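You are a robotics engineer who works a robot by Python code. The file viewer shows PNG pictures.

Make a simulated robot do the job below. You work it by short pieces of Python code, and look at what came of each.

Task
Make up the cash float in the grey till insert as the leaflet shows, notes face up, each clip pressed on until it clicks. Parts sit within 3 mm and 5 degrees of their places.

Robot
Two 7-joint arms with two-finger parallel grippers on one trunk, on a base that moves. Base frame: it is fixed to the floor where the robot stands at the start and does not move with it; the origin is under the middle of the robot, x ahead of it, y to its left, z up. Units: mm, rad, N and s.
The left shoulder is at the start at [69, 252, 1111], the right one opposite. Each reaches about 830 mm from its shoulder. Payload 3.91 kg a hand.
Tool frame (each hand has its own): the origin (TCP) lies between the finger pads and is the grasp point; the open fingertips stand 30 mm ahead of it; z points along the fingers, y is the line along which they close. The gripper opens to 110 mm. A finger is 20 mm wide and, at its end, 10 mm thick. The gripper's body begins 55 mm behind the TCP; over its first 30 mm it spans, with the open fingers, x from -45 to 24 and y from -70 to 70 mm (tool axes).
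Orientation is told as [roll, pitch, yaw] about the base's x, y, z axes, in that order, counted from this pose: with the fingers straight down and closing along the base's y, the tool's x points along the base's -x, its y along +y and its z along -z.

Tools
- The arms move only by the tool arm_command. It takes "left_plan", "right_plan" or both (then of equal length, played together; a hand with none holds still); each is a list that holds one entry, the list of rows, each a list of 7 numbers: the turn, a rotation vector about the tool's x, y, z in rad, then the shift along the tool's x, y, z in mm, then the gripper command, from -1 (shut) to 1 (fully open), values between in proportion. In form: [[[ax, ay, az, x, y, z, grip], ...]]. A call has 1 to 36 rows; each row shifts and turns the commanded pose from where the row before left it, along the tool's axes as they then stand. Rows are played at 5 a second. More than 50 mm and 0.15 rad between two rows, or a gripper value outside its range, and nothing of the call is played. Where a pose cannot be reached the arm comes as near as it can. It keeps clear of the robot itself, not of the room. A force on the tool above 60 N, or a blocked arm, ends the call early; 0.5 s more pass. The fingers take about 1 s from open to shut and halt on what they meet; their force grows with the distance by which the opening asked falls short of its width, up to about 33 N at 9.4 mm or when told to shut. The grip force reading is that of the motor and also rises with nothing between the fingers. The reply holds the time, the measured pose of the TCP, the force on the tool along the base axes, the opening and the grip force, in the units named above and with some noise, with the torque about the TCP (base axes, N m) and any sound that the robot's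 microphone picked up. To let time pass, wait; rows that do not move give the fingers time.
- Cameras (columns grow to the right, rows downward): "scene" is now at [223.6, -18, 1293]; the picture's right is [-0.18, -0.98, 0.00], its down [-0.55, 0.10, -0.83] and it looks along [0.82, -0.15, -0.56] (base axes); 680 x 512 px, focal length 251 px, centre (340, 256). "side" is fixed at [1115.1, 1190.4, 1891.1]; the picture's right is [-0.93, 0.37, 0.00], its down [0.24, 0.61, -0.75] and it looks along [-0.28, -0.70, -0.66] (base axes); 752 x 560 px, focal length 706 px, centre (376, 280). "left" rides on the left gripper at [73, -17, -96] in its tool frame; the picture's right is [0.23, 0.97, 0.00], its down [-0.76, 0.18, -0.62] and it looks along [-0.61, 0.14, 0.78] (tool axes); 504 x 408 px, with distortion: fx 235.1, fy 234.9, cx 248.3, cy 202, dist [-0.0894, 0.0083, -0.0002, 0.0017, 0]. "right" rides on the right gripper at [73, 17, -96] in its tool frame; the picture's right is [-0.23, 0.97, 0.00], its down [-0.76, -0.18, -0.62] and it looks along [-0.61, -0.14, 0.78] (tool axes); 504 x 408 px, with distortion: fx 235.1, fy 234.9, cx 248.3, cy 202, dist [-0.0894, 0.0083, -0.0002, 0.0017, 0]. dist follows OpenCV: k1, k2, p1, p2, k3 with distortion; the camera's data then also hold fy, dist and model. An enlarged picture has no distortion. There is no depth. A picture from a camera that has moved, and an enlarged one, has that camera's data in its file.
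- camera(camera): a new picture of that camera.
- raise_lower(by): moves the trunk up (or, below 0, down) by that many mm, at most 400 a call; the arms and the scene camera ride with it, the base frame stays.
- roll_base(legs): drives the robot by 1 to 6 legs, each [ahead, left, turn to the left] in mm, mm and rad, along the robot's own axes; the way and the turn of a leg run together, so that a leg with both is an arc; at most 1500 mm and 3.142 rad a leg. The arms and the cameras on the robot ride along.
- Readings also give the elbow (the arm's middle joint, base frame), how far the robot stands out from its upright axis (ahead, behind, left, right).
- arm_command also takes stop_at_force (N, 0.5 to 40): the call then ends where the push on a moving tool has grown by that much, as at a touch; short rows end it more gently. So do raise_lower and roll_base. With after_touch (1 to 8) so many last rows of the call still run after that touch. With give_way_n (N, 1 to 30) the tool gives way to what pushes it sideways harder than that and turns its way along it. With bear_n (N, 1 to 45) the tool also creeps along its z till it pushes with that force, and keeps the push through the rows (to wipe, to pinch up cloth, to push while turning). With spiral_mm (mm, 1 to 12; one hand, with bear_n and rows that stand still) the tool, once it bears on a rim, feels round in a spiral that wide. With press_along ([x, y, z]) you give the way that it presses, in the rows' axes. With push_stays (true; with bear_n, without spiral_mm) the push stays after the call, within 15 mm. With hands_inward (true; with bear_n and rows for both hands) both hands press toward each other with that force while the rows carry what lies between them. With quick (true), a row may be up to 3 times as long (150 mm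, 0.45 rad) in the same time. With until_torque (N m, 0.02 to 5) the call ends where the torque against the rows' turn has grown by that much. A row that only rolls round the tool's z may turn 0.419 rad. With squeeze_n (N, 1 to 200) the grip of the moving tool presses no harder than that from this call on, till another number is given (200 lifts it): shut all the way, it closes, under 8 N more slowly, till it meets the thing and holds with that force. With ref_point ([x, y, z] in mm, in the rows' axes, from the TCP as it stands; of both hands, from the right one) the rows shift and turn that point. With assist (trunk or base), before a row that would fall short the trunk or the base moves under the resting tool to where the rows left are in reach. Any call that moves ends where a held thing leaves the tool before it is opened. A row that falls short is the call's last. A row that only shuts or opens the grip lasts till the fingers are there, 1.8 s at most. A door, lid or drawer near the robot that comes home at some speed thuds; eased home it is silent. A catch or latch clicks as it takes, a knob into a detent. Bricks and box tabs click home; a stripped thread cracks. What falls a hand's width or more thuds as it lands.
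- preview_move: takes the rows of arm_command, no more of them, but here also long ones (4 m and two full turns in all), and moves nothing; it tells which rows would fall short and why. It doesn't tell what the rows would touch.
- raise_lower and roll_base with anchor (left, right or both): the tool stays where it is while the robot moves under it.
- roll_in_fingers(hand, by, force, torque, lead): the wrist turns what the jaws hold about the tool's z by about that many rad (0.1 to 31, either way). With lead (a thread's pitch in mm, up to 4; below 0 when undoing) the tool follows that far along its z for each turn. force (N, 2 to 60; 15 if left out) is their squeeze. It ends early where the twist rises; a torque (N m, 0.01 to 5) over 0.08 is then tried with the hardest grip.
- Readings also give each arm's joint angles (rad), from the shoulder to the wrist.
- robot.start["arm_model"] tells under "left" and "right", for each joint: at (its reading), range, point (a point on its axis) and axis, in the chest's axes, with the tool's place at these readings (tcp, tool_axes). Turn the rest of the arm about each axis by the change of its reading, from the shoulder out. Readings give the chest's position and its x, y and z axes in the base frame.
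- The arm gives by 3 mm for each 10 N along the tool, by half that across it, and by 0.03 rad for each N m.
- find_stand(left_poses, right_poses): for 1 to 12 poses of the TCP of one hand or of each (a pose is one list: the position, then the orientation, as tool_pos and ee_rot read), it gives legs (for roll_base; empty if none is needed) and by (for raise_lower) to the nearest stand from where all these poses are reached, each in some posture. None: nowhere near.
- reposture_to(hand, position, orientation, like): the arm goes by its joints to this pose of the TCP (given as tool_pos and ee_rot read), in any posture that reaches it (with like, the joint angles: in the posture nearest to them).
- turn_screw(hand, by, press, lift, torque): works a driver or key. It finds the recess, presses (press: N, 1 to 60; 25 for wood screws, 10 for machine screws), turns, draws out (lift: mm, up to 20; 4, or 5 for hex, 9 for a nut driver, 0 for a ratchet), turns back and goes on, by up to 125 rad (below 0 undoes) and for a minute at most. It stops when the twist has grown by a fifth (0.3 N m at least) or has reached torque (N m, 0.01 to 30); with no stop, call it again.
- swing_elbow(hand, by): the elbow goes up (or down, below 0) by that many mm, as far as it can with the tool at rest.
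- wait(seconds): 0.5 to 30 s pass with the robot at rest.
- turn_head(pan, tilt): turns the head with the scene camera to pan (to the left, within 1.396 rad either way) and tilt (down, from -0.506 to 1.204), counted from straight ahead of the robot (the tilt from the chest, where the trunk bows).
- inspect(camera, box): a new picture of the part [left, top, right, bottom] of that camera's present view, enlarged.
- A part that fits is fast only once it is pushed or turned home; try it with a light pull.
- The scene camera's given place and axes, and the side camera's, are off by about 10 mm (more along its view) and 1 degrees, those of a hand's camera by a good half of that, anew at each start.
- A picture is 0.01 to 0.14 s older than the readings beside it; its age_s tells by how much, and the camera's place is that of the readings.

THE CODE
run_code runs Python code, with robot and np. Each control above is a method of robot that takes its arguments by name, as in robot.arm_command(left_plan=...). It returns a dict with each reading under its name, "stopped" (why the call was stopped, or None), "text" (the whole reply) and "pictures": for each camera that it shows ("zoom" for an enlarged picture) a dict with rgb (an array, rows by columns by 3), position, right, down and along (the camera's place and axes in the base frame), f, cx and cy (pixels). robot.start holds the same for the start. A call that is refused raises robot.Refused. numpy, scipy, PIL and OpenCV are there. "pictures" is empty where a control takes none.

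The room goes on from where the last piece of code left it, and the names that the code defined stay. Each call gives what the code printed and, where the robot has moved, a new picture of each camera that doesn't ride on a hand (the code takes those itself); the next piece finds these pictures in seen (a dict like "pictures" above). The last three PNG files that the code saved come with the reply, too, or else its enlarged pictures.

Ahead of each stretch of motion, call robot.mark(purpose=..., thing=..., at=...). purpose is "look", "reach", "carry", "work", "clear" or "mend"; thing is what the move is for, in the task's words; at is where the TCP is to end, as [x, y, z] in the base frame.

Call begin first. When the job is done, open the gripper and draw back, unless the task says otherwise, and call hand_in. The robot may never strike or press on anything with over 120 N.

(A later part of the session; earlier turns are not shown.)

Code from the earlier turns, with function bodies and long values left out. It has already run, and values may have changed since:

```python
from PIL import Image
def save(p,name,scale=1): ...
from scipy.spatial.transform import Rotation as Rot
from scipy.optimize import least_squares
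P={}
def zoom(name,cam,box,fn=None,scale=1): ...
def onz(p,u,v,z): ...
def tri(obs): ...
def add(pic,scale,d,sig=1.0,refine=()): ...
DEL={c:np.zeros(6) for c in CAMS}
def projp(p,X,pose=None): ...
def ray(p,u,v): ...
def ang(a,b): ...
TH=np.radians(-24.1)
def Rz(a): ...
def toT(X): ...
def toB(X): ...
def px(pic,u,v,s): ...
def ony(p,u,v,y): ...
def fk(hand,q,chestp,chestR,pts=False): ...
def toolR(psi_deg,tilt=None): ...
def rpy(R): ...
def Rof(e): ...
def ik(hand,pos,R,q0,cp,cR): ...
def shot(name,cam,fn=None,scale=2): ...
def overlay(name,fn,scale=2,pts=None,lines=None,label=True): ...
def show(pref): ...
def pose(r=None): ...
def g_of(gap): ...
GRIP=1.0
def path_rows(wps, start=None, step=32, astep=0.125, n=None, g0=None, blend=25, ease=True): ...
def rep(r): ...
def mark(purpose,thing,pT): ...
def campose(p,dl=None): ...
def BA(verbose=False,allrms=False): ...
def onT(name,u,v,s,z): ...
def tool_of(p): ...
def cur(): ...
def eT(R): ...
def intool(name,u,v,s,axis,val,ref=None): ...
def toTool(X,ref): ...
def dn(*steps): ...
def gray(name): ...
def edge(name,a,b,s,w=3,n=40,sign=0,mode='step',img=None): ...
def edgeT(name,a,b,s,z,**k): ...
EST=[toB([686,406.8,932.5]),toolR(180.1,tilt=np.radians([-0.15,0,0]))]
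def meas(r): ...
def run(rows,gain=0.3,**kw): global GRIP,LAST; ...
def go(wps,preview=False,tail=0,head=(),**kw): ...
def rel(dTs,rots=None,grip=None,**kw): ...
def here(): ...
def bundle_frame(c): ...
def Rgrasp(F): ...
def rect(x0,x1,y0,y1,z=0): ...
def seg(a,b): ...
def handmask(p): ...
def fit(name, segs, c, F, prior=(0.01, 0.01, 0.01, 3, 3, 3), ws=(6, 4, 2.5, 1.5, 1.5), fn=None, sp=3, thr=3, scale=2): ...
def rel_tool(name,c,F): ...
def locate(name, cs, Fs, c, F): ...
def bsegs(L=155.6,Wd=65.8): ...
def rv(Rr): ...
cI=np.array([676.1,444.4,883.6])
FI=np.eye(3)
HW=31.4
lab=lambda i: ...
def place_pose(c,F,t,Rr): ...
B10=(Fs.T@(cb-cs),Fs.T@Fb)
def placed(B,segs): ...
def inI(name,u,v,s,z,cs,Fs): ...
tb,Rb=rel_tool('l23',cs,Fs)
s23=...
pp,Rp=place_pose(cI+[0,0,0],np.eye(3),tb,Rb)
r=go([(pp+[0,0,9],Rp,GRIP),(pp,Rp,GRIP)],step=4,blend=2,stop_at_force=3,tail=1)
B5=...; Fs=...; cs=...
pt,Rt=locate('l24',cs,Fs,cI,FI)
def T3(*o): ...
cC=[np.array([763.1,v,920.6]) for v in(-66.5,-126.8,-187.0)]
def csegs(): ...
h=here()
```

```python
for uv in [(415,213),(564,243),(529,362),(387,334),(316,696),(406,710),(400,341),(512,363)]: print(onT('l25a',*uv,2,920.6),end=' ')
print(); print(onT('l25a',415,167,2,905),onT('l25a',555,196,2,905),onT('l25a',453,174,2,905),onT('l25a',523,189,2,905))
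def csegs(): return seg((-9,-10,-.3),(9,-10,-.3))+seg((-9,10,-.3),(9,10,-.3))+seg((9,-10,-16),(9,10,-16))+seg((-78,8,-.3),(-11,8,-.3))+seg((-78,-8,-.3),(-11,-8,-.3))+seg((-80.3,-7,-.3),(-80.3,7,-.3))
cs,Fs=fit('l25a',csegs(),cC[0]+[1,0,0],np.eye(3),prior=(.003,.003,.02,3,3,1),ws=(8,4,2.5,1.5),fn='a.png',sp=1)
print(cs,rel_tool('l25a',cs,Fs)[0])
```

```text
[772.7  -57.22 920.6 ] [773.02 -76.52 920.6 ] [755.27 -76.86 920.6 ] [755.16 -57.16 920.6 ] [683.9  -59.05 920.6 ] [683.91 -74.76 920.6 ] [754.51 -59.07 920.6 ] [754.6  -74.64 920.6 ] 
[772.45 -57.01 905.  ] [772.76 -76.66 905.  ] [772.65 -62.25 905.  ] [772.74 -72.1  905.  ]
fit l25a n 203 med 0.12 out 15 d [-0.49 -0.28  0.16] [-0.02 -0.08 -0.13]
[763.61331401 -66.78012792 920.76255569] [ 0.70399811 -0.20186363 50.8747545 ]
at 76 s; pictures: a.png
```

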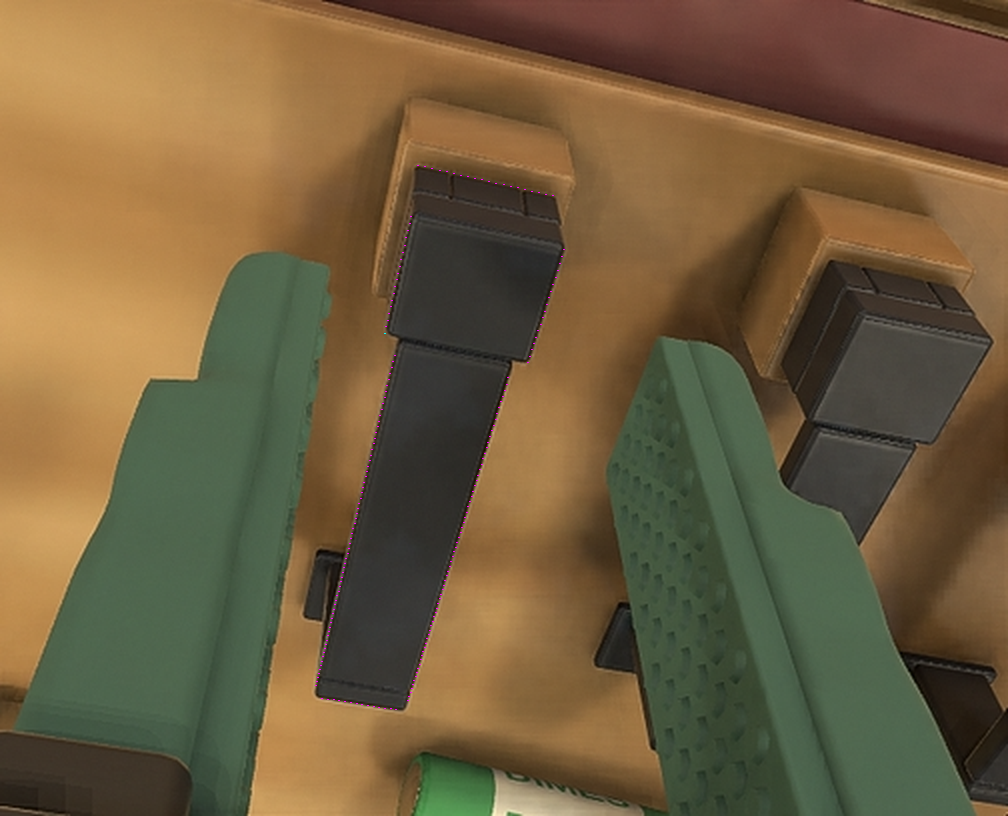

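```python
def grip_clip(name,cs,Fs,c):
    pt,Rt=locate(name,cs,Fs,c,np.eye(3)); EST[0],EST[1]=pt,Rt
    tgt=c+[-0.3,0,18.5]
    go([(tgt+[0,0,12],toolR(180),g_of(32)),(tgt,toolR(180),g_of(29))],step=10,blend=5,tail=1)
    r=run([[0,0,0,0,0,0,-1]]); assert 16<r['left_finger_gap']<21.5
def clip_in_tool(name,fn=None,t=(0.3,-0.3,18.5),Rr=np.diag([1.,-1,-1])):
    zoom(name,'left',[200,110,320,270]); t0,Rt=tool_of(P[name])
    sg=seg((9,-8,-16),(9,8,-16))+seg((-76,8,-.3),(-30,8,-.3))+seg((-76,-8,-.3),(-30,-8,-.3))
    return t0,Rt
grip_clip('l25a',cs,Fs,cC[0])
h=here(); pins=[cI+[95.1,75.3*i,39.4] for i in(1,0,-1)]
mark('carry','clip',pins[0]+[0,0,27])
hv=pins[0]+[-0.3,0,12+16+18.5]
go([(h+[0,0,45],toolR(180),-1),([765,60,998],toolR(180),-1),(hv+[0,-12,28],toolR(180),-1),(hv,toolR(180),-1)],blend=18,tail=1)
shot('l26','left','a.png'); zoom('l26a','left',[205,95,325,235],'b.png',2)
```

```text
t 77.3 T [762.6 -66.7 937.9] rpyT [   0.17    0.06 -180.  ] F [ 0.  -0.5  0.9] M [ 0.01  0.01 -0.01] gap 28.9 gf 0.0 q [ 2.22  0.17 -1.74  1.25 -1.39  1.48  1.07] elb [ 591.  190. 1151.] stopped None
   > left joints allow a turn about the tool's z of: [4.014, -1.92]
   meas-cmd [ 0.11 -0.9  -1.32] [-0.2  -0.07  0.03] EST [762.83 -66.77 938.7 ] [   0.06    0.02 -179.99]
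t 77.9 T [762.6 -66.7 937.8] rpyT [   0.17    0.06 -180.  ] F [ 0.4 -0.4  0. ] M [0.   0.02 0.02] gap 19.1 gf 32.9 q [ 2.22  0.17 -1.74  1.25 -1.39  1.48  1.07] elb [ 588.  189. 1147.] stopped None
   > left_mean force: [0.02, 0.01, -0.58]
   > right_mean force: [-0.07, 0.29, 0.27]
   > left joints allow a turn about the tool's z of: [4.014, -1.92]
   meas-cmd [ 0.06 -0.63 -1.01] [-0.14 -0.04  0.02] EST [762.85 -66.96 938.4 ] [   0.1     0.03 -179.98]
t 82.8 T [772.7 519.9 972. ] rpyT [ -0.34   0.17 179.89] F [ 0.2 -0.  -0.3] M [-0.02 -0.02 -0.02] gap 19.1 gf 33.1 q [ 2.23  0.92 -1.73  0.65 -1.49  1.62 -0.27] elb [ 487.  407. 1142.] stopped None
   > left joints allow a turn about the tool's z of: [2.618, -3.316]
   meas-cmd [1.99 0.73 2.21] [ 0.36 -0.19 -0.14] EST [772.89 520.43 971.71] [ -0.36   0.19 179.86]
at 83 s; pictures: scene, side, a.png, b.png
```

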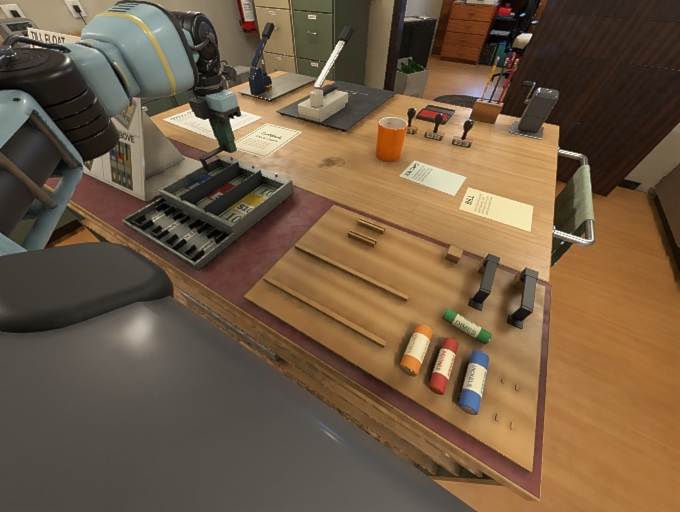

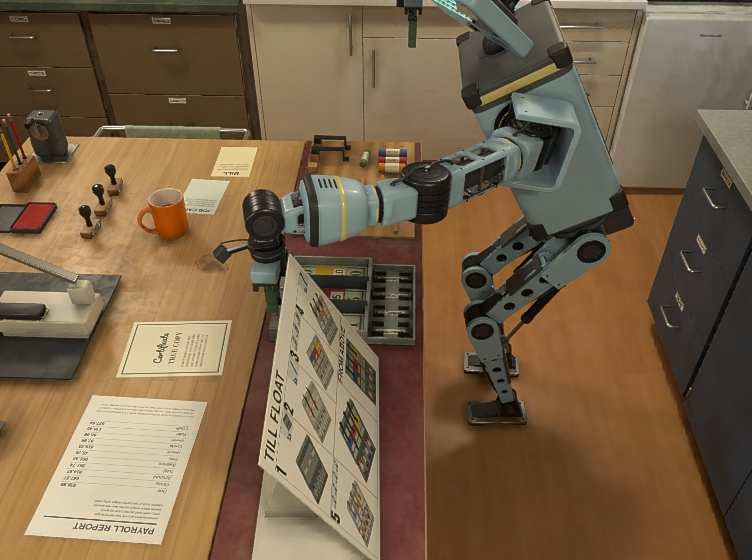

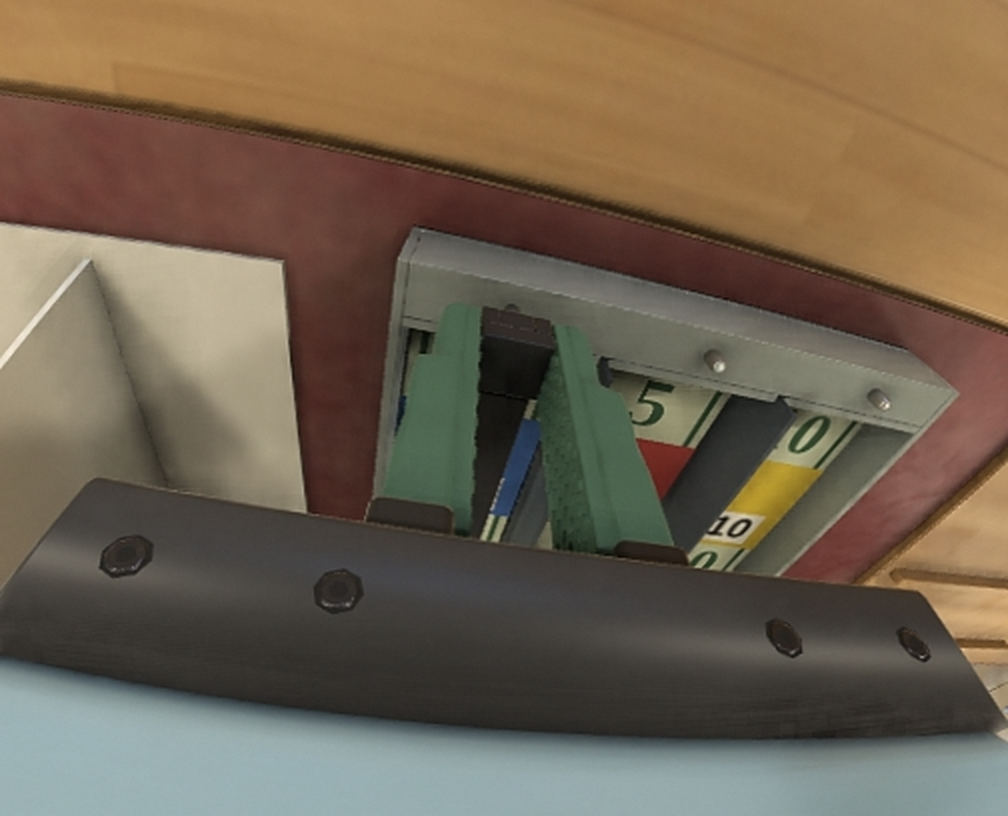

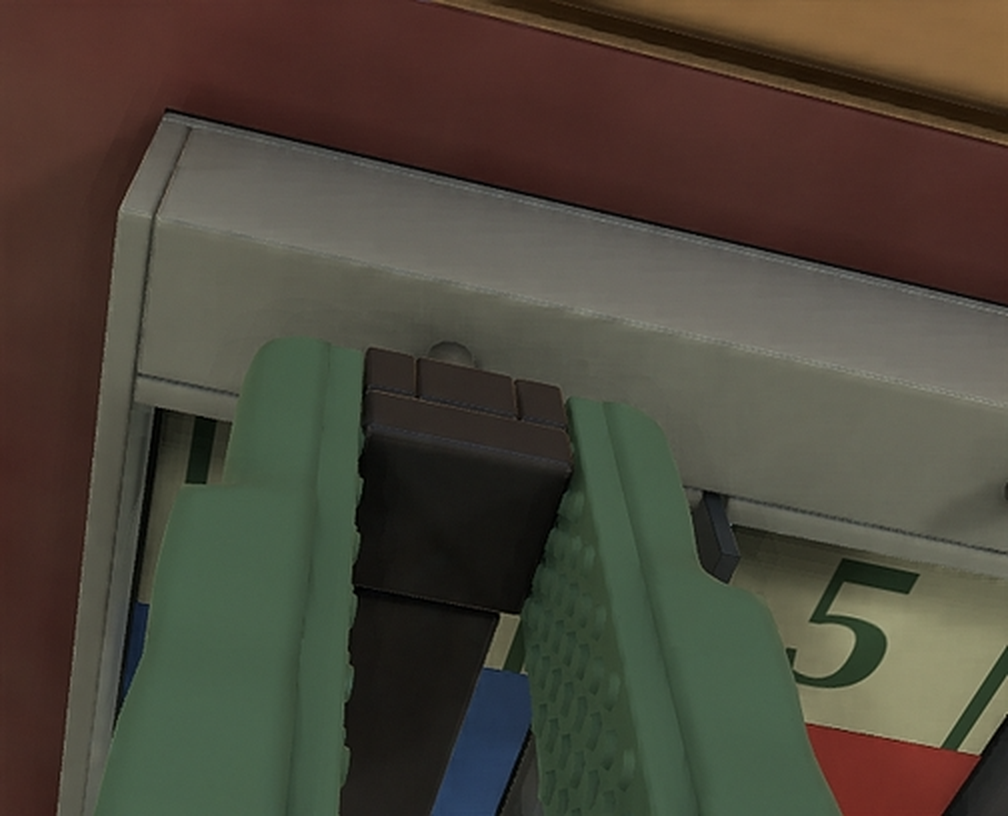

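```python
def pnp(name,X,uv,s,c,F,prior):
    p=P[name]; cp_=campose(p,DEL[p['cam']]); X=np.array(X,float); uv=(np.array(uv,float)+.5)/s-.5
    f=lambda x: np.r_[((projp(p,toB(c+F@x[3:]+X@(F@Rot.from_rotvec(x[:3]).as_matrix()).T),cp_)-uv)/0.6).ravel(),x/np.array(prior)]
    r=least_squares(f,np.zeros(6),x_scale=[.01]*3+[1]*3); x=r.x; print('pnp rms',np.sqrt(np.mean((r.fun[:-6]*.6)**2)).round(2),x[3:].round(2),np.degrees(x[:3]).round(2))
    return c+F@x[3:],F@Rot.from_rotvec(x[:3]).as_matrix()
def held(name,t=(0.3,-0.3,18.5)):
    t0,Rt=tool_of(P[name]); return toT(t0+Rt@np.array(t)),Rz(TH).T@Rt@np.diag([1.,-1,-1])
hs=seg((9,-9,-16),(9,9,-16))+seg((-70,-8,-2),(-12,-8,-2))+seg((-9,-9.5,-.3),(-9,-8.5,-.3))
cc,Fc=pnp('l26a',[(9,9.85,-16),(9,-9.85,-16),(9,4.9,-16),(9,-4.9,-16),(8.8,-9.8,-.2),(-8.8,-9.8,-.2),(-9.3,-7.8,-.2)],[(367,347),(560,386),(417,358),(516,378),(572,470),(521,614),(499,614)],2,*held('l26a'),(.005,.005,.01,2,1,1.5))
tc,Rc=rel_tool('l26a',cc,Fc); print('clip in tool',tc.round(2),rv(Rc))
sfar=seg((30,114.9,HW),(103,114.9,HW))+seg((-20,-114.9,HW),(103,-114.9,HW))+seg((104.8,-110,HW),(104.8,110,HW))+placed(B10,seg((35,-33,.3),(35,0,.3)))+placed(B5,seg((35,-33,.3),(35,0,.3)))
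cs,Fs=fit('l26',sfar,cI+[1.5,0,0],FI,ws=(4,2.5,1.5,1.5),fn='a.png',thr=2)
print('pins',inI('l26',717,367,2,39.4,cs,Fs),inI('l26',885,404,2,39.4,cs,Fs),'pin1 base far edge',inI('l26a',452,341,2,HW,cs,Fs),'corner',inI('l26a',119,208,2,HW,cs,Fs),'line',inI('l26a',135,376,2,HW,cs,Fs))
print('socket in insert',(Fs.T@(cc+Fc@[0,0,-16]-cs)).round(2),np.degrees(Rot.from_matrix(Fs.T@Fc).as_rotvec()).round(2))
```

```text
pnp rms 0.81 [-0.26 -0.59 -0.21] [-0.12 -0.13  0.21]
clip in tool [ 0.04  0.29 18.71] [-0.12  0.13 -0.21]
fit l26 n 138 med 0.13 out 6 d [-0.11  0.81  1.18] [ 0.48  0.04 -0.12]
pins [95.    1.38 39.4 ] [ 95.45 -74.07  39.4 ] pin1 base far edge [97.82 75.36 31.4 ] corner [104.96 114.53  31.4 ] line [ 85.1  110.74  31.4 ]
socket in insert [95.63 76.27 51.36] [-0.21 -0.38  0.17]
at 83 s; pictures: a.png
```

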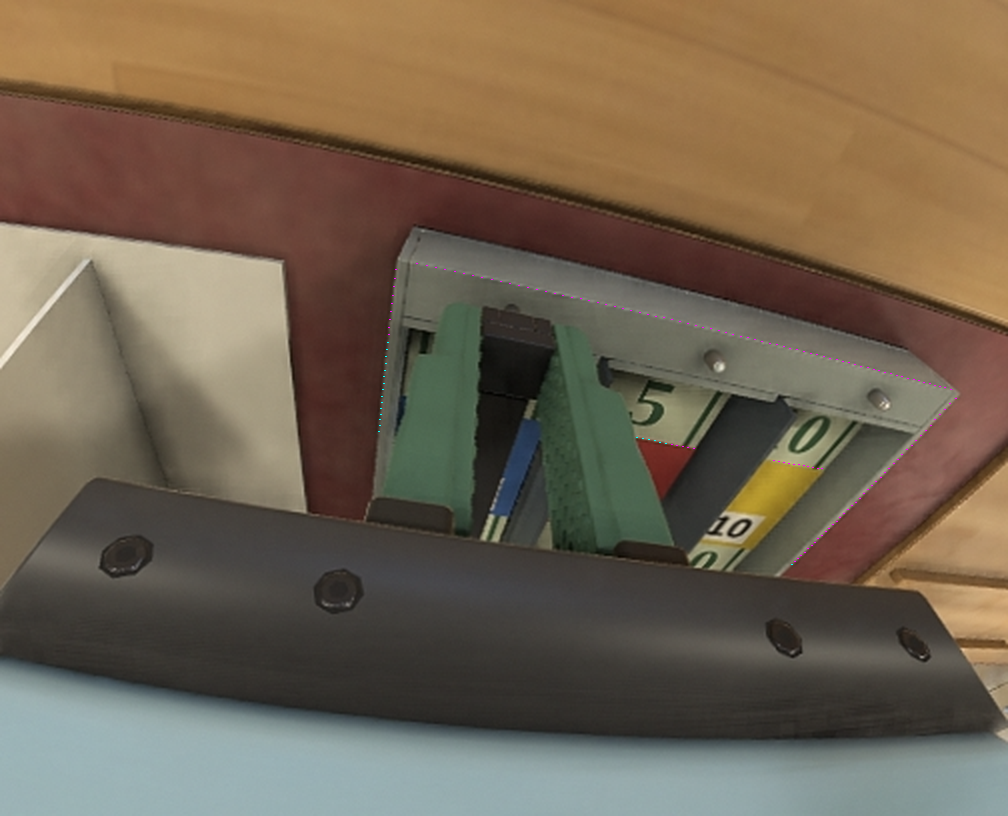

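```python
pt,Rt=locate('l26',cs,Fs,cI,FI); EST[0],EST[1]=pt,Rt; print(here(),eT(Rt))
z_seat=cI[2]+HW+16+tc[2]; print('seat z',z_seat)
mark('work','clip',[*here()[:2],z_seat])
r=rel([[-0.6,-0.7,-4]]+dn(4,2.5,1.5,1.5,1.5,1.2,1,1,1,1,0.8,0.8),rots=[[0.1,0.25,-0.1]],stop_at_force=5)
```

```text
[771.50416167 521.05483959 969.67463711] [  0.09   0.25 179.96]
seat z 949.7113076257989
t 85.4 T [773.9 519.8 956.2] rpyT [ -0.34   0.17 179.89] F [ 0.1 -0.7  0. ] M [-0.01 -0.01  0.  ] gap 19.1 gf 33.3 q [ 2.2   0.92 -1.73  0.66 -1.49  1.59 -0.26] elb [ 486.  412. 1136.] stopped stopped in row 11 (left hand): the force on the tool changed by as much as was asked; the commanded pose now lies on the row's line, as far along as the tool got
   > left joints allow a turn about the tool's z of: [2.618, -3.142]
   > stopped in row 11 (left hand): the force on the tool changed by as much as was asked; the commanded pose now lies on the row's line, as far along as the tool got
   meas-cmd [ 3.25 -0.51  7.71] [ 0.32 -0.22  0.02] EST [774.16 519.85 955.58] [ -0.33   0.22 179.88]
at 85 s; pictures: scene, side
```

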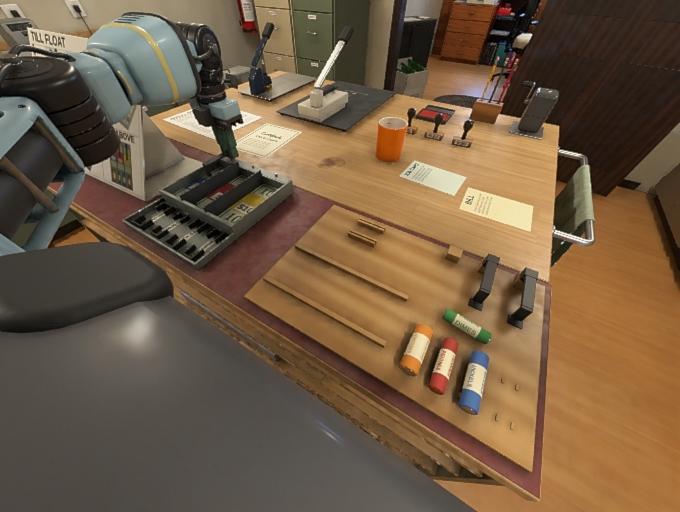

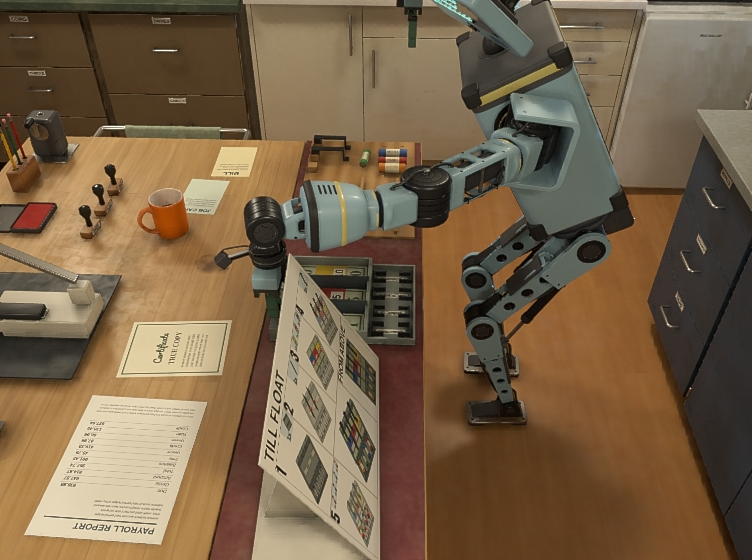

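```python
shot('l27','left'); zoom('l27a','left',[205,95,325,235],'a.png',2)
zoom('s27','scene',[190,125,270,185],'b.png',1.5)
cs,Fs=fit('l27',sfar,cI+[2.5,0,1],FI,ws=(4,2.5,1.5,1.5),thr=2)
t0,Rt=tool_of(P['l27']); cc=toT(t0+Rt@tc); Fc=Rz(TH).T@Rt@Rc
print('socket in insert',(Fs.T@(cc+Fc@[0,0,-16]-cs)).round(2),np.degrees(Rot.from_matrix(Fs.T@Fc).as_rotvec()).round(2))
```

```text
fit l27 n 132 med 0.13 out 11 d [ 0.32  0.29 -0.83] [ 0.37  0.01 -0.15]
socket in insert [95.51 75.54 36.  ] [-0.17 -0.41  0.24]
at 85 s; pictures: a.png, b.png
```

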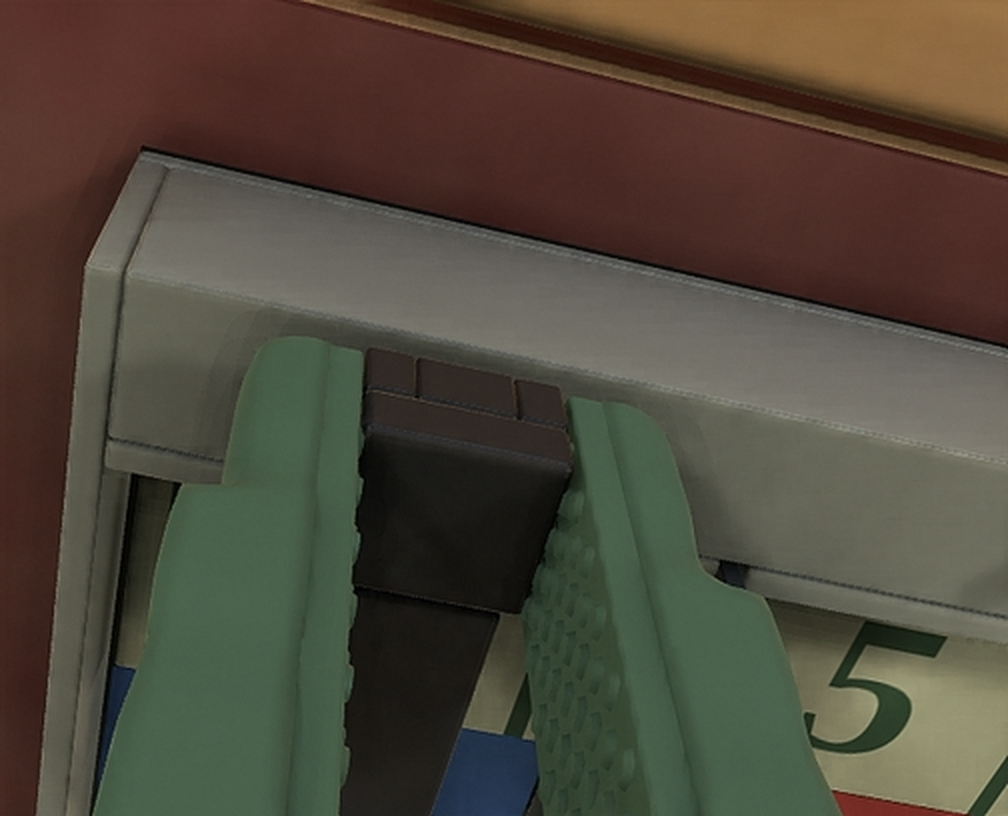

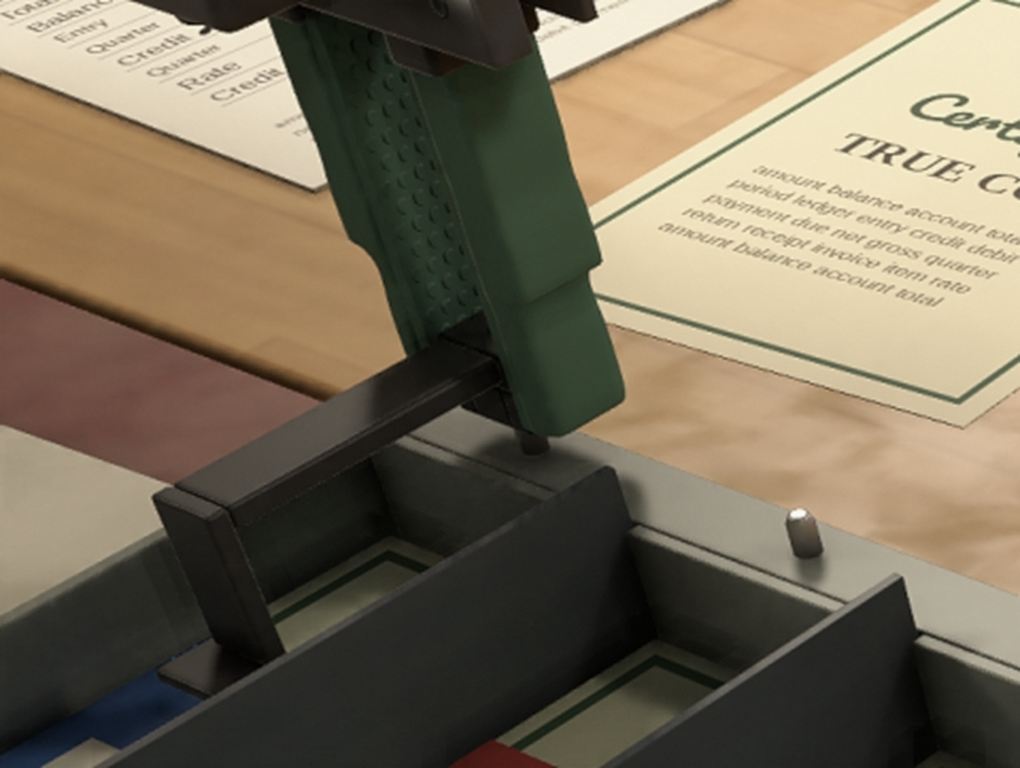

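```python
c27,F27=pnp('s27',[(95,0,39.4),(95,0,31.4),(84.4,37.6,43.2),(84.4,-37.6,43.2),(95,75.3,31.4),(81.5,111.9,31.4)],[(798,515),(807,550),(610,467),(898,577),(536,447),(372,453)],1.5,cI,FI,(.002,.002,.002,2,2,2))
def inIy(name,u,v,s,y,cs,Fs):
    o,d=ray(*px(name,u,v,s)); o=Fs.T@(toT(o)-cs); d=Fs.T@toT(d); return (o+d*(y-o[1])/d[1]).round(2)
print('arm end top L',inIy('s27',152,495,1.5,83.4,c27,F27),'R',inIy('s27',207,523,1.5,67.4,c27,F27),'head bottom nl',inIy('s27',462,407,1.5,85.4,c27,F27),'nr',inIy('s27',513,427,1.5,65.4,c27,F27),'toe L',inIy('s27',160,675,1.5,86.4,c27,F27))
p=zoom('s27b','scene',[218,142,250,166]); im=np.clip((np.asarray(p['rgb'])/255.)**0.55*290,0,255).astype(np.uint8); Image.fromarray(im).save('a.png')
p=zoom('d27','side',[245,265,325,345]); save(p,'b.png')
```

```text
pnp rms 3.69 [ 4.66  4.89 -4.58] [-0.82 -0.22  0.03]
arm end top L [17.07 83.4  58.04] R [16.13 67.4  57.33] head bottom nl [88.48 85.4  42.42] nr [84.73 65.4  45.16] toe L [ 4.58 86.4  25.52]
at 85 s; pictures: a.png, b.png
```

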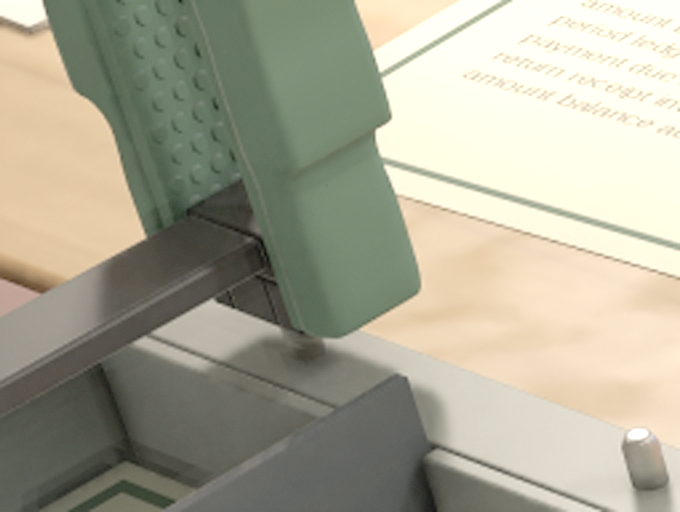

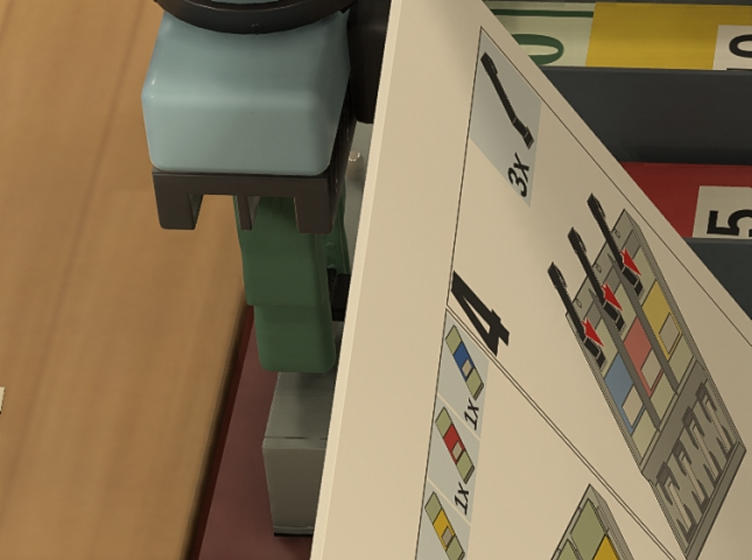

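```python
def box(x0,x1,y0,y1,z0,z1): return rect(x0,x1,y0,y1,z0)+rect(x0,x1,y0,y1,z1)+[(np.array([x,y,z0],float),np.array([x,y,z1],float)) for x in(x0,x1) for y in(y0,y1)]
def W(c,F,segs): return [(toB(c+F@a),toB(c+F@b)) for a,b in segs]
ins=rect(85.2,104.8,-111.9,111.9,HW)+seg((95,0,HW),(95,0,39.4))+seg((95,75.3,HW),(95,75.3,39.4))+rect(-84.2,84.2,36.4,38.8,43.2)+rect(-84.2,84.2,-38.8,-36.4,43.2)
clipw=box(-9,9,-10,10,-16,0)+rect(-80,-9,-8,8,0)+rect(-92,-76,-11,11,-33)
c27,F27=pnp('s27',[(95,0,39.4),(95,0,31.4),(84.4,36.4,43.2),(84.4,-38.8,43.2)],[(798,515),(807,550),(612,467),(902,578)],1.5,cI,FI,(.001,.001,.001,3,3,3))
ccI=Fs.T@(cc-cs)
overlay('s27','a.png',1.5,pts={},lines=W(c27,F27,ins)+W(c27+F27@ccI,F27,clipw))
print(toT(P['s27']['position']),P['s27']['age_s'],P['l27']['age_s'],P['l27a']['age_s'])
```

```text
pnp rms 1.08 [-1.95 -2.25  1.63] [ 0.03 -0.   -0.03]
[ 387.45608648  -41.83659944 1269.5       ] 0.077 0.066 0.066
at 85 s; pictures: a.png
```

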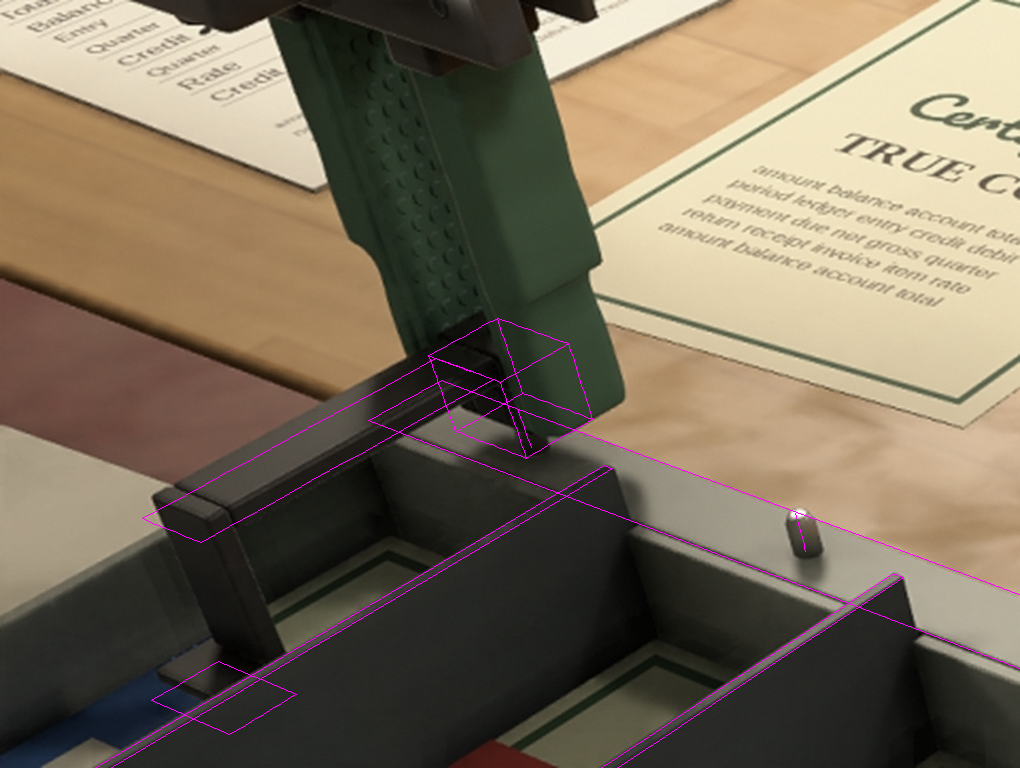

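```python
def bright(name,fn,scale=2,g=0.55,lines=None):
    p=dict(P[name]); p['rgb']=np.clip((np.asarray(p['rgb'])/255.)**g*280,0,255).astype(np.uint8); P['_t']=p; overlay('_t',fn,scale,pts={},lines=lines)
pt,Rt=locate('l27',cs,Fs,cI,FI); print(toT(pt),eT(Rt))
fing=[]
for s in(-1,1): fing+=box(-9.5,10.5,s*10,s*20.3,2,30)
fw=[(pt+Rt@a,pt+Rt@b) for a,b in fing]
zoom('d27b','side',[255,285,305,335])
bright('d27b','a.png',1.5,0.8,lines=fw+W(cI,FI,box(85.2,104.8,-114.9,114.9,-2,HW)))
zoom('s27c','scene',[195,135,255,180])
bright('s27c','b.png',1.8,0.6)
bright('s27c','c.png',1.8,0.6,lines=[(toB(c27+F27@(toT(a)-cI)),toB(c27+F27@(toT(b)-cI))) for a,b in fw[12:]]+W(c27,F27,ins+seg((0,114.9,HW),(104.8,114.9,HW))+seg((0,111.9,HW),(104.8,111.9,HW))))
```

```text
[771.37135669 520.29619083 954.31432708] [   0.05    0.28 -179.97]
at 85 s; pictures: a.png, b.png, c.png
```

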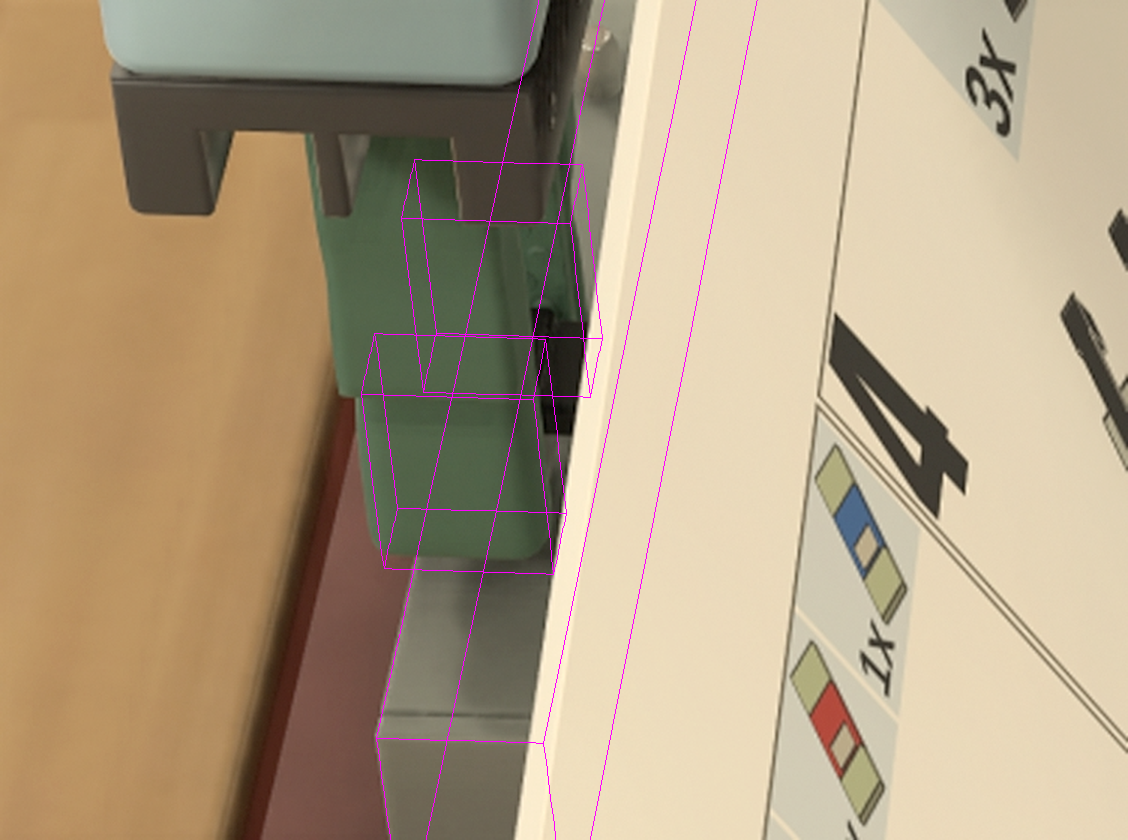

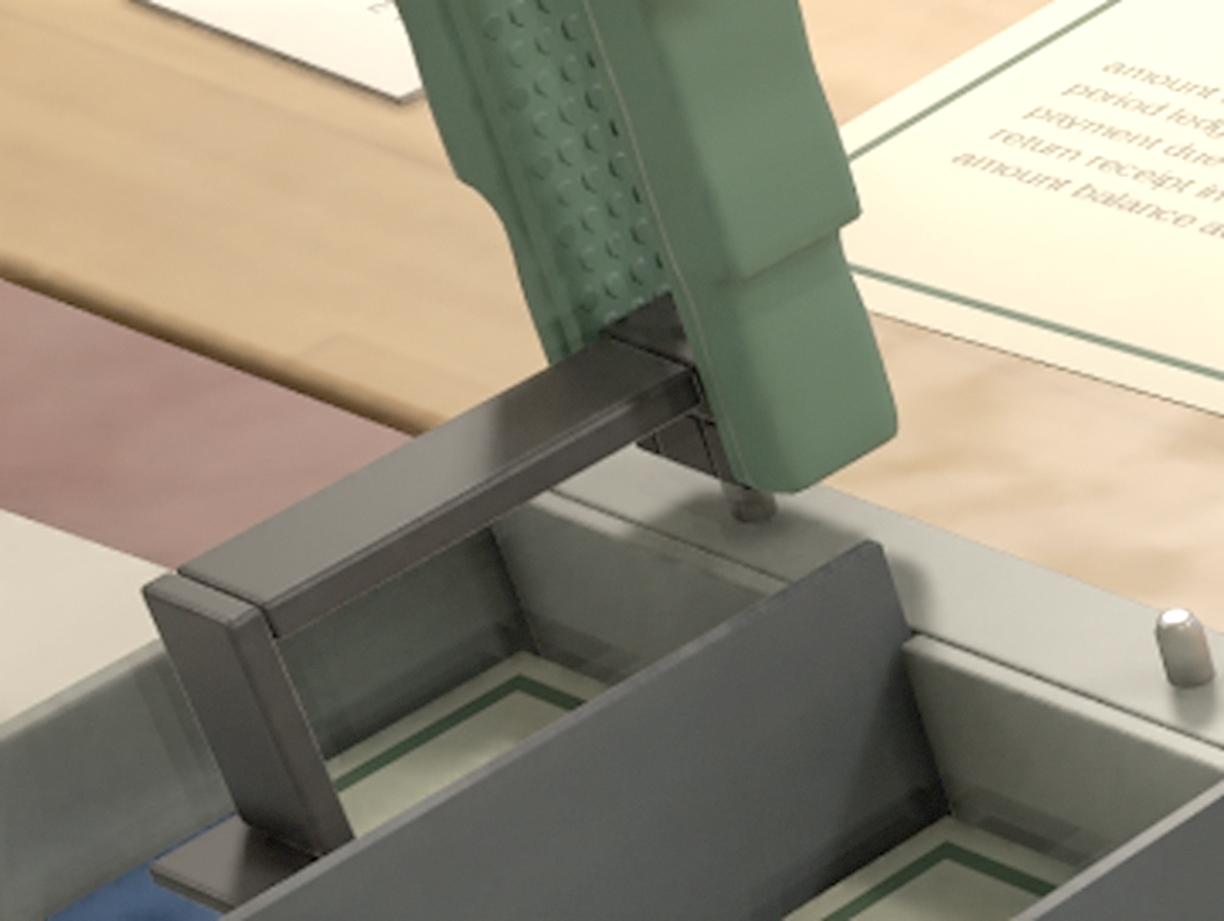

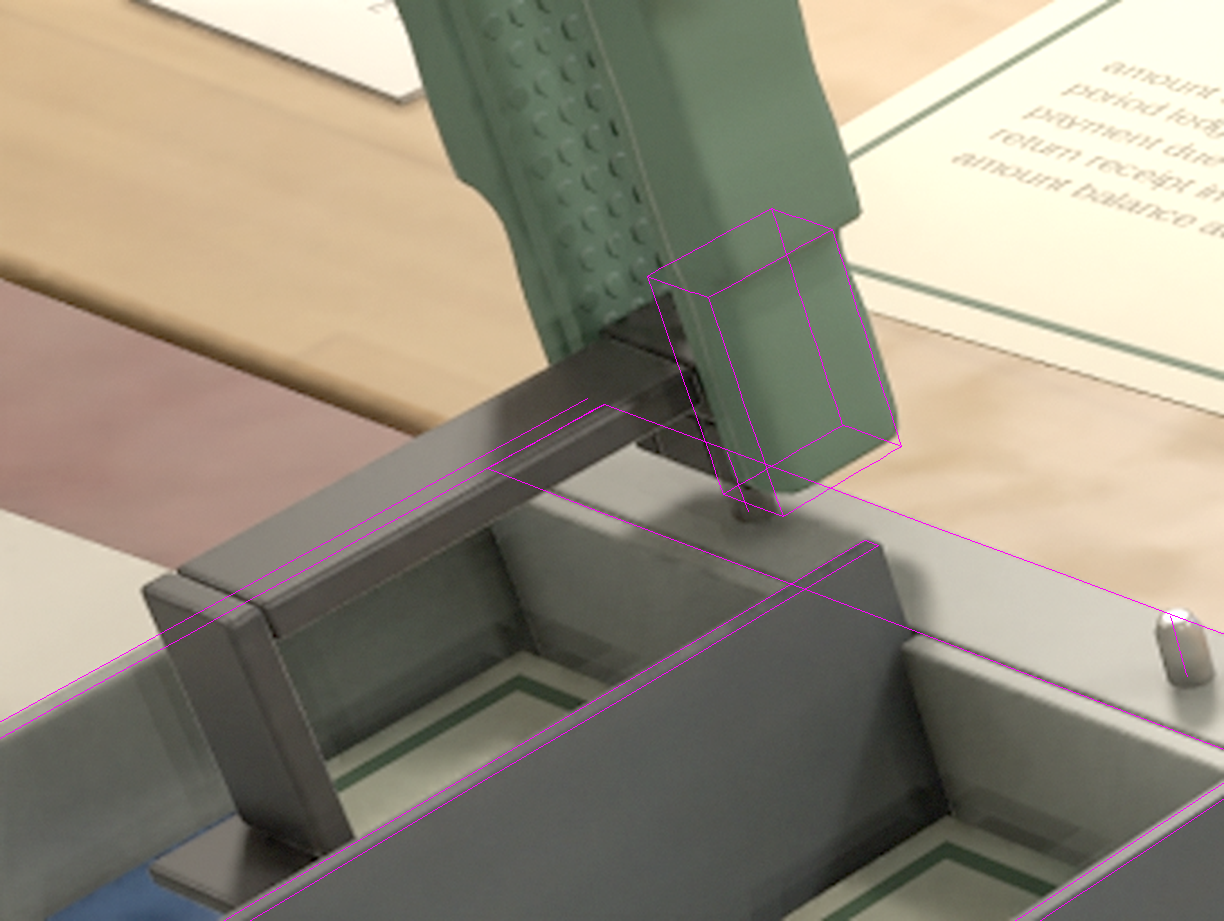

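```python
def triI(obs):
    A=np.zeros((3,3));b=np.zeros(3);rs=[]
    for (name,u,v,s,c,F) in obs:
        o,d=ray(*px(name,u,v,s)); o=F.T@(toT(o)-c); d=F.T@toT(d); M=np.eye(3)-np.outer(d,d);A+=M;b+=M@o;rs.append((o,M))
    X=np.linalg.solve(A,b); return X.round(2),[round(float(np.linalg.norm(M@(X-o))),2) for o,M in rs]
c27,F27=pnp('s27c',[(95,0,39.4),(95,0,31.4),(95,75.3,31.4),(85.2,30,31.4),(81.5,111.9,31.4)],[(1176,616),(1191,674),(755,510),(944,646),(482,484)],1.8,cI,FI,(.0005,.0005,.0005,3,3,3))
print('arm junction R',triI([('l27a',499,614,2,cs,Fs),('s27c',691,366,1.8,c27,F27)]))
print('head top nl',triI([('l27a',357,588,2,cs,Fs),('s27c',604,331,1.8,c27,F27)]))
print('head top fl',triI([('l27a',364,433,2,cs,Fs),('s27c',688,287,1.8,c27,F27)]))
print('div1 top',triI([('l27a',740,588,2,cs,Fs),('s27c',877,543,1.8,c27,F27)]))
print('head bottom nl',inIy('s27c',637,445,1.8,85.5,c27,F27),'arm end',inIy('s27c',144,587,1.8,83.5,c27,F27),'toe',inIy('s27c',150,866,1.8,86.5,c27,F27))
print('pocket marks near face',inIy('s27c',661,454,1.8,80.5,c27,F27),inIy('s27c',712,476,1.8,70.5,c27,F27))
print('side head top nl',triI([('l27a',357,588,2,cs,Fs),('d27b',530,420,1.5,cI,FI)]), 'arm junction R',triI([('l27a',499,614,2,cs,Fs),('d27b',553,321,1.5,cI,FI)]),'head nr',triI([('l27a',521,614,2,cs,Fs),('d27b',553,308,1.5,cI,FI)]))
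```

```text
pnp rms 2.51 [ 4.31  5.23 -3.5 ] [-0.01  0.   -0.02]
arm junction R (array([88.86, 69.02, 55.57]), [0.21, 0.21])
head top nl (array([88.84, 83.44, 56.14]), [0.63, 0.63])
head top fl (array([104.56,  86.12,  54.51]), [0.62, 0.62])
div1 top (array([87.24, 40.74, 40.88]), [0.69, 0.69])
head bottom nl [88.5  85.5  40.78] arm end [17.27 83.5  55.92] toe [ 4.85 86.5  24.43]
pocket marks near face [88.04 80.5  41.17] [87.29 70.5  41.35]
side head top nl (array([88.81, 83.38, 54.18]), [0.83, 0.83]) arm junction R (array([88.74, 68.7 , 55.37]), [0.18, 0.18]) head nr (array([89.11, 66.53, 55.33]), [0.27, 0.27])
at 85 s; pictures: none, as the robot has not moved
```

```python
EST[0],EST[1]=pt,Rt
tc=np.array([2.2,0.,15.3])
mark('work','clip',[768.7,519.6,945.3])
r=rel([[-2.7,-0.7,0.3]]+dn(0.8,1,1,1,1,1,1,1,0.8,0.8,0.6),stop_at_force=6)
zoom('s28','scene',[195,135,255,180]); bright('s28','b.png',1.5,0.6)
zoom('l28a','left',[205,95,325,235],'a.png',2)
```

```text
t 88.1 T [770.5 518.6 948.2] rpyT [ -0.06   0.17 179.89] F [3.4 1.3 4.6] M [-0.15  0.14  0.01] gap 19.1 gf 32.5 q [ 2.18  0.94 -1.72  0.69 -1.48  1.58 -0.25] elb [ 479.  414. 1130.] stopped None
   > left joints allow a turn about the tool's z of: [2.618, -3.142]
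   > heard: snap
   meas-cmd [ 2.55 -0.45  3.11] [ 0.13  0.11 -0.11] EST [771.22 519.15 947.72] [ -0.08   0.17 179.92]
at 88 s; pictures: scene, side, b.png, a.png
```

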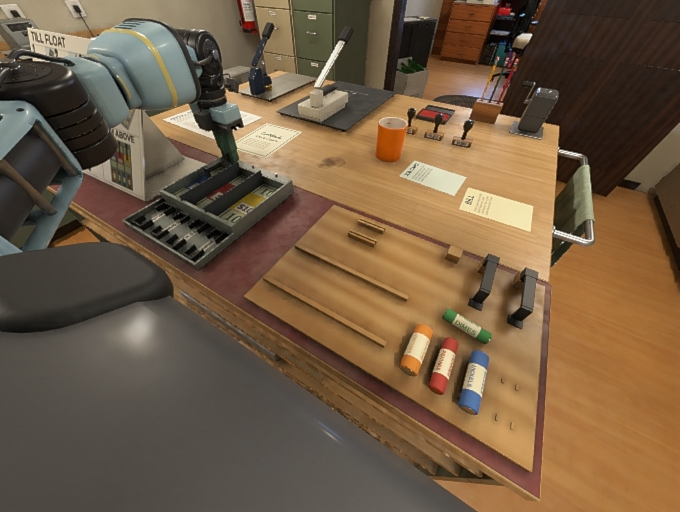

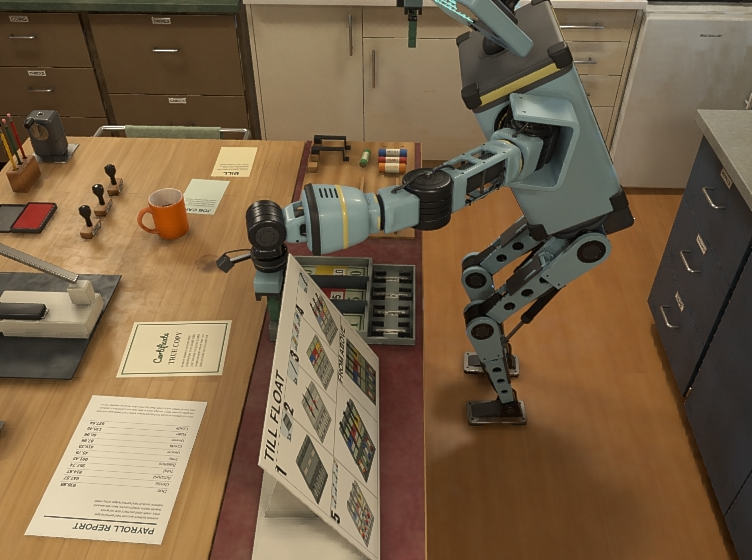

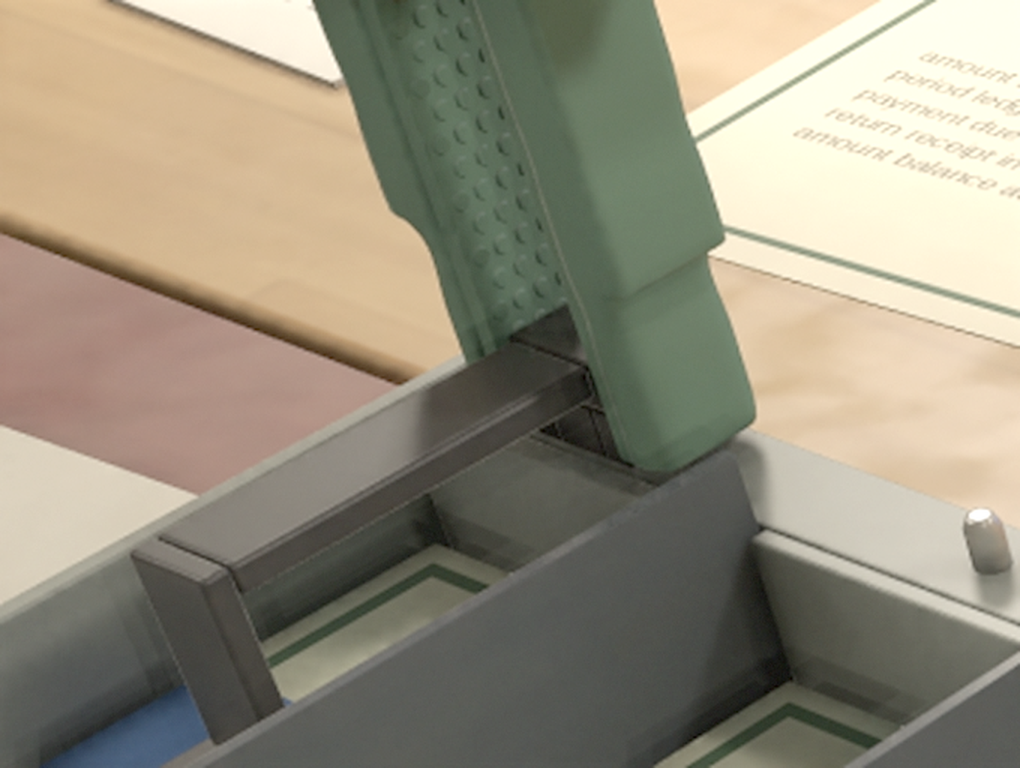

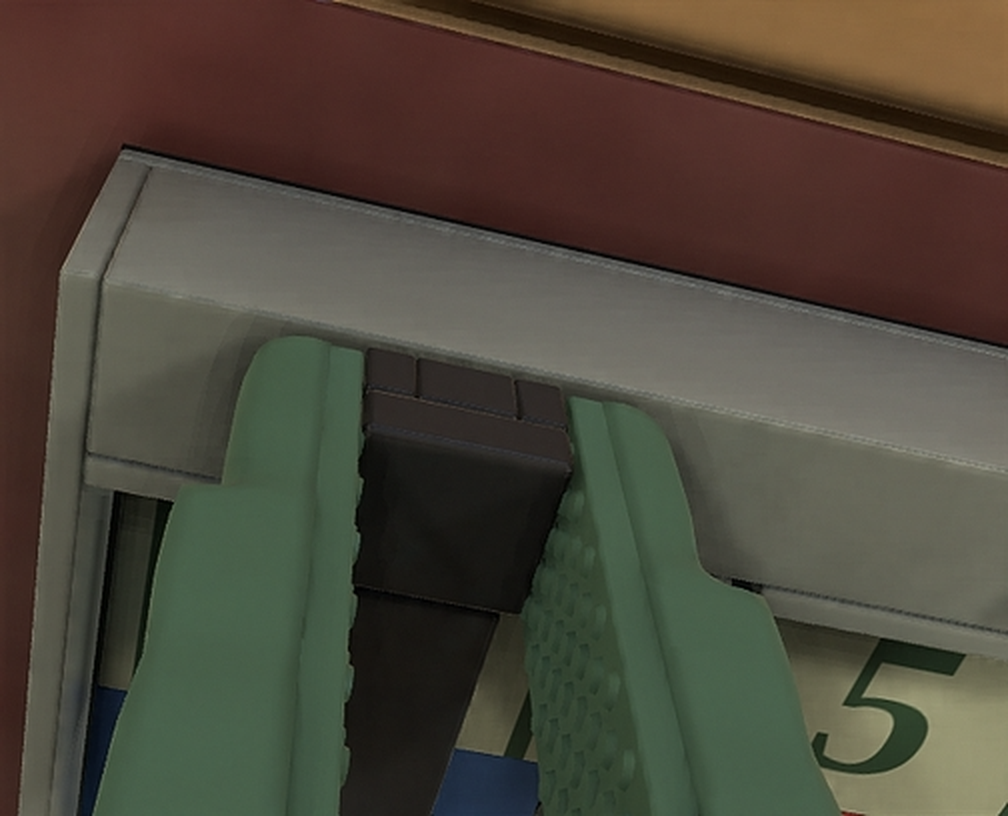

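```python
r=rel([[0.6,0.2,0.8],[0,0,0.7],[0,0,0.6],[0,0,0.5],[0,0,0],[0,0,0]])
zoom('s29','scene',[195,135,255,180]); bright('s29','b.png',1.0,0.6)
```

```text
t 89.4 T [770.5 518.6 948.2] rpyT [ -0.06   0.17 179.89] F [-2.3 -0.8  0.7] M [-0.15  0.03  0.  ] gap 19.1 gf 32.5 q [ 2.18  0.94 -1.72  0.69 -1.48  1.58 -0.25] elb [ 479.  416. 1132.] stopped None
   > left_mean force: [-2.99, 0.11, 0.1]
   > right_mean force: [-0.66, 0.18, 0.44]
   > left joints allow a turn about the tool's z of: [2.618, -3.142]
   meas-cmd [-0.56 -0.25 -2.62] [ 0.01  0.03 -0.  ] EST [771.66 519.27 949.54] [ -0.08   0.17 179.92]
at 89 s; pictures: scene, side, b.png
```

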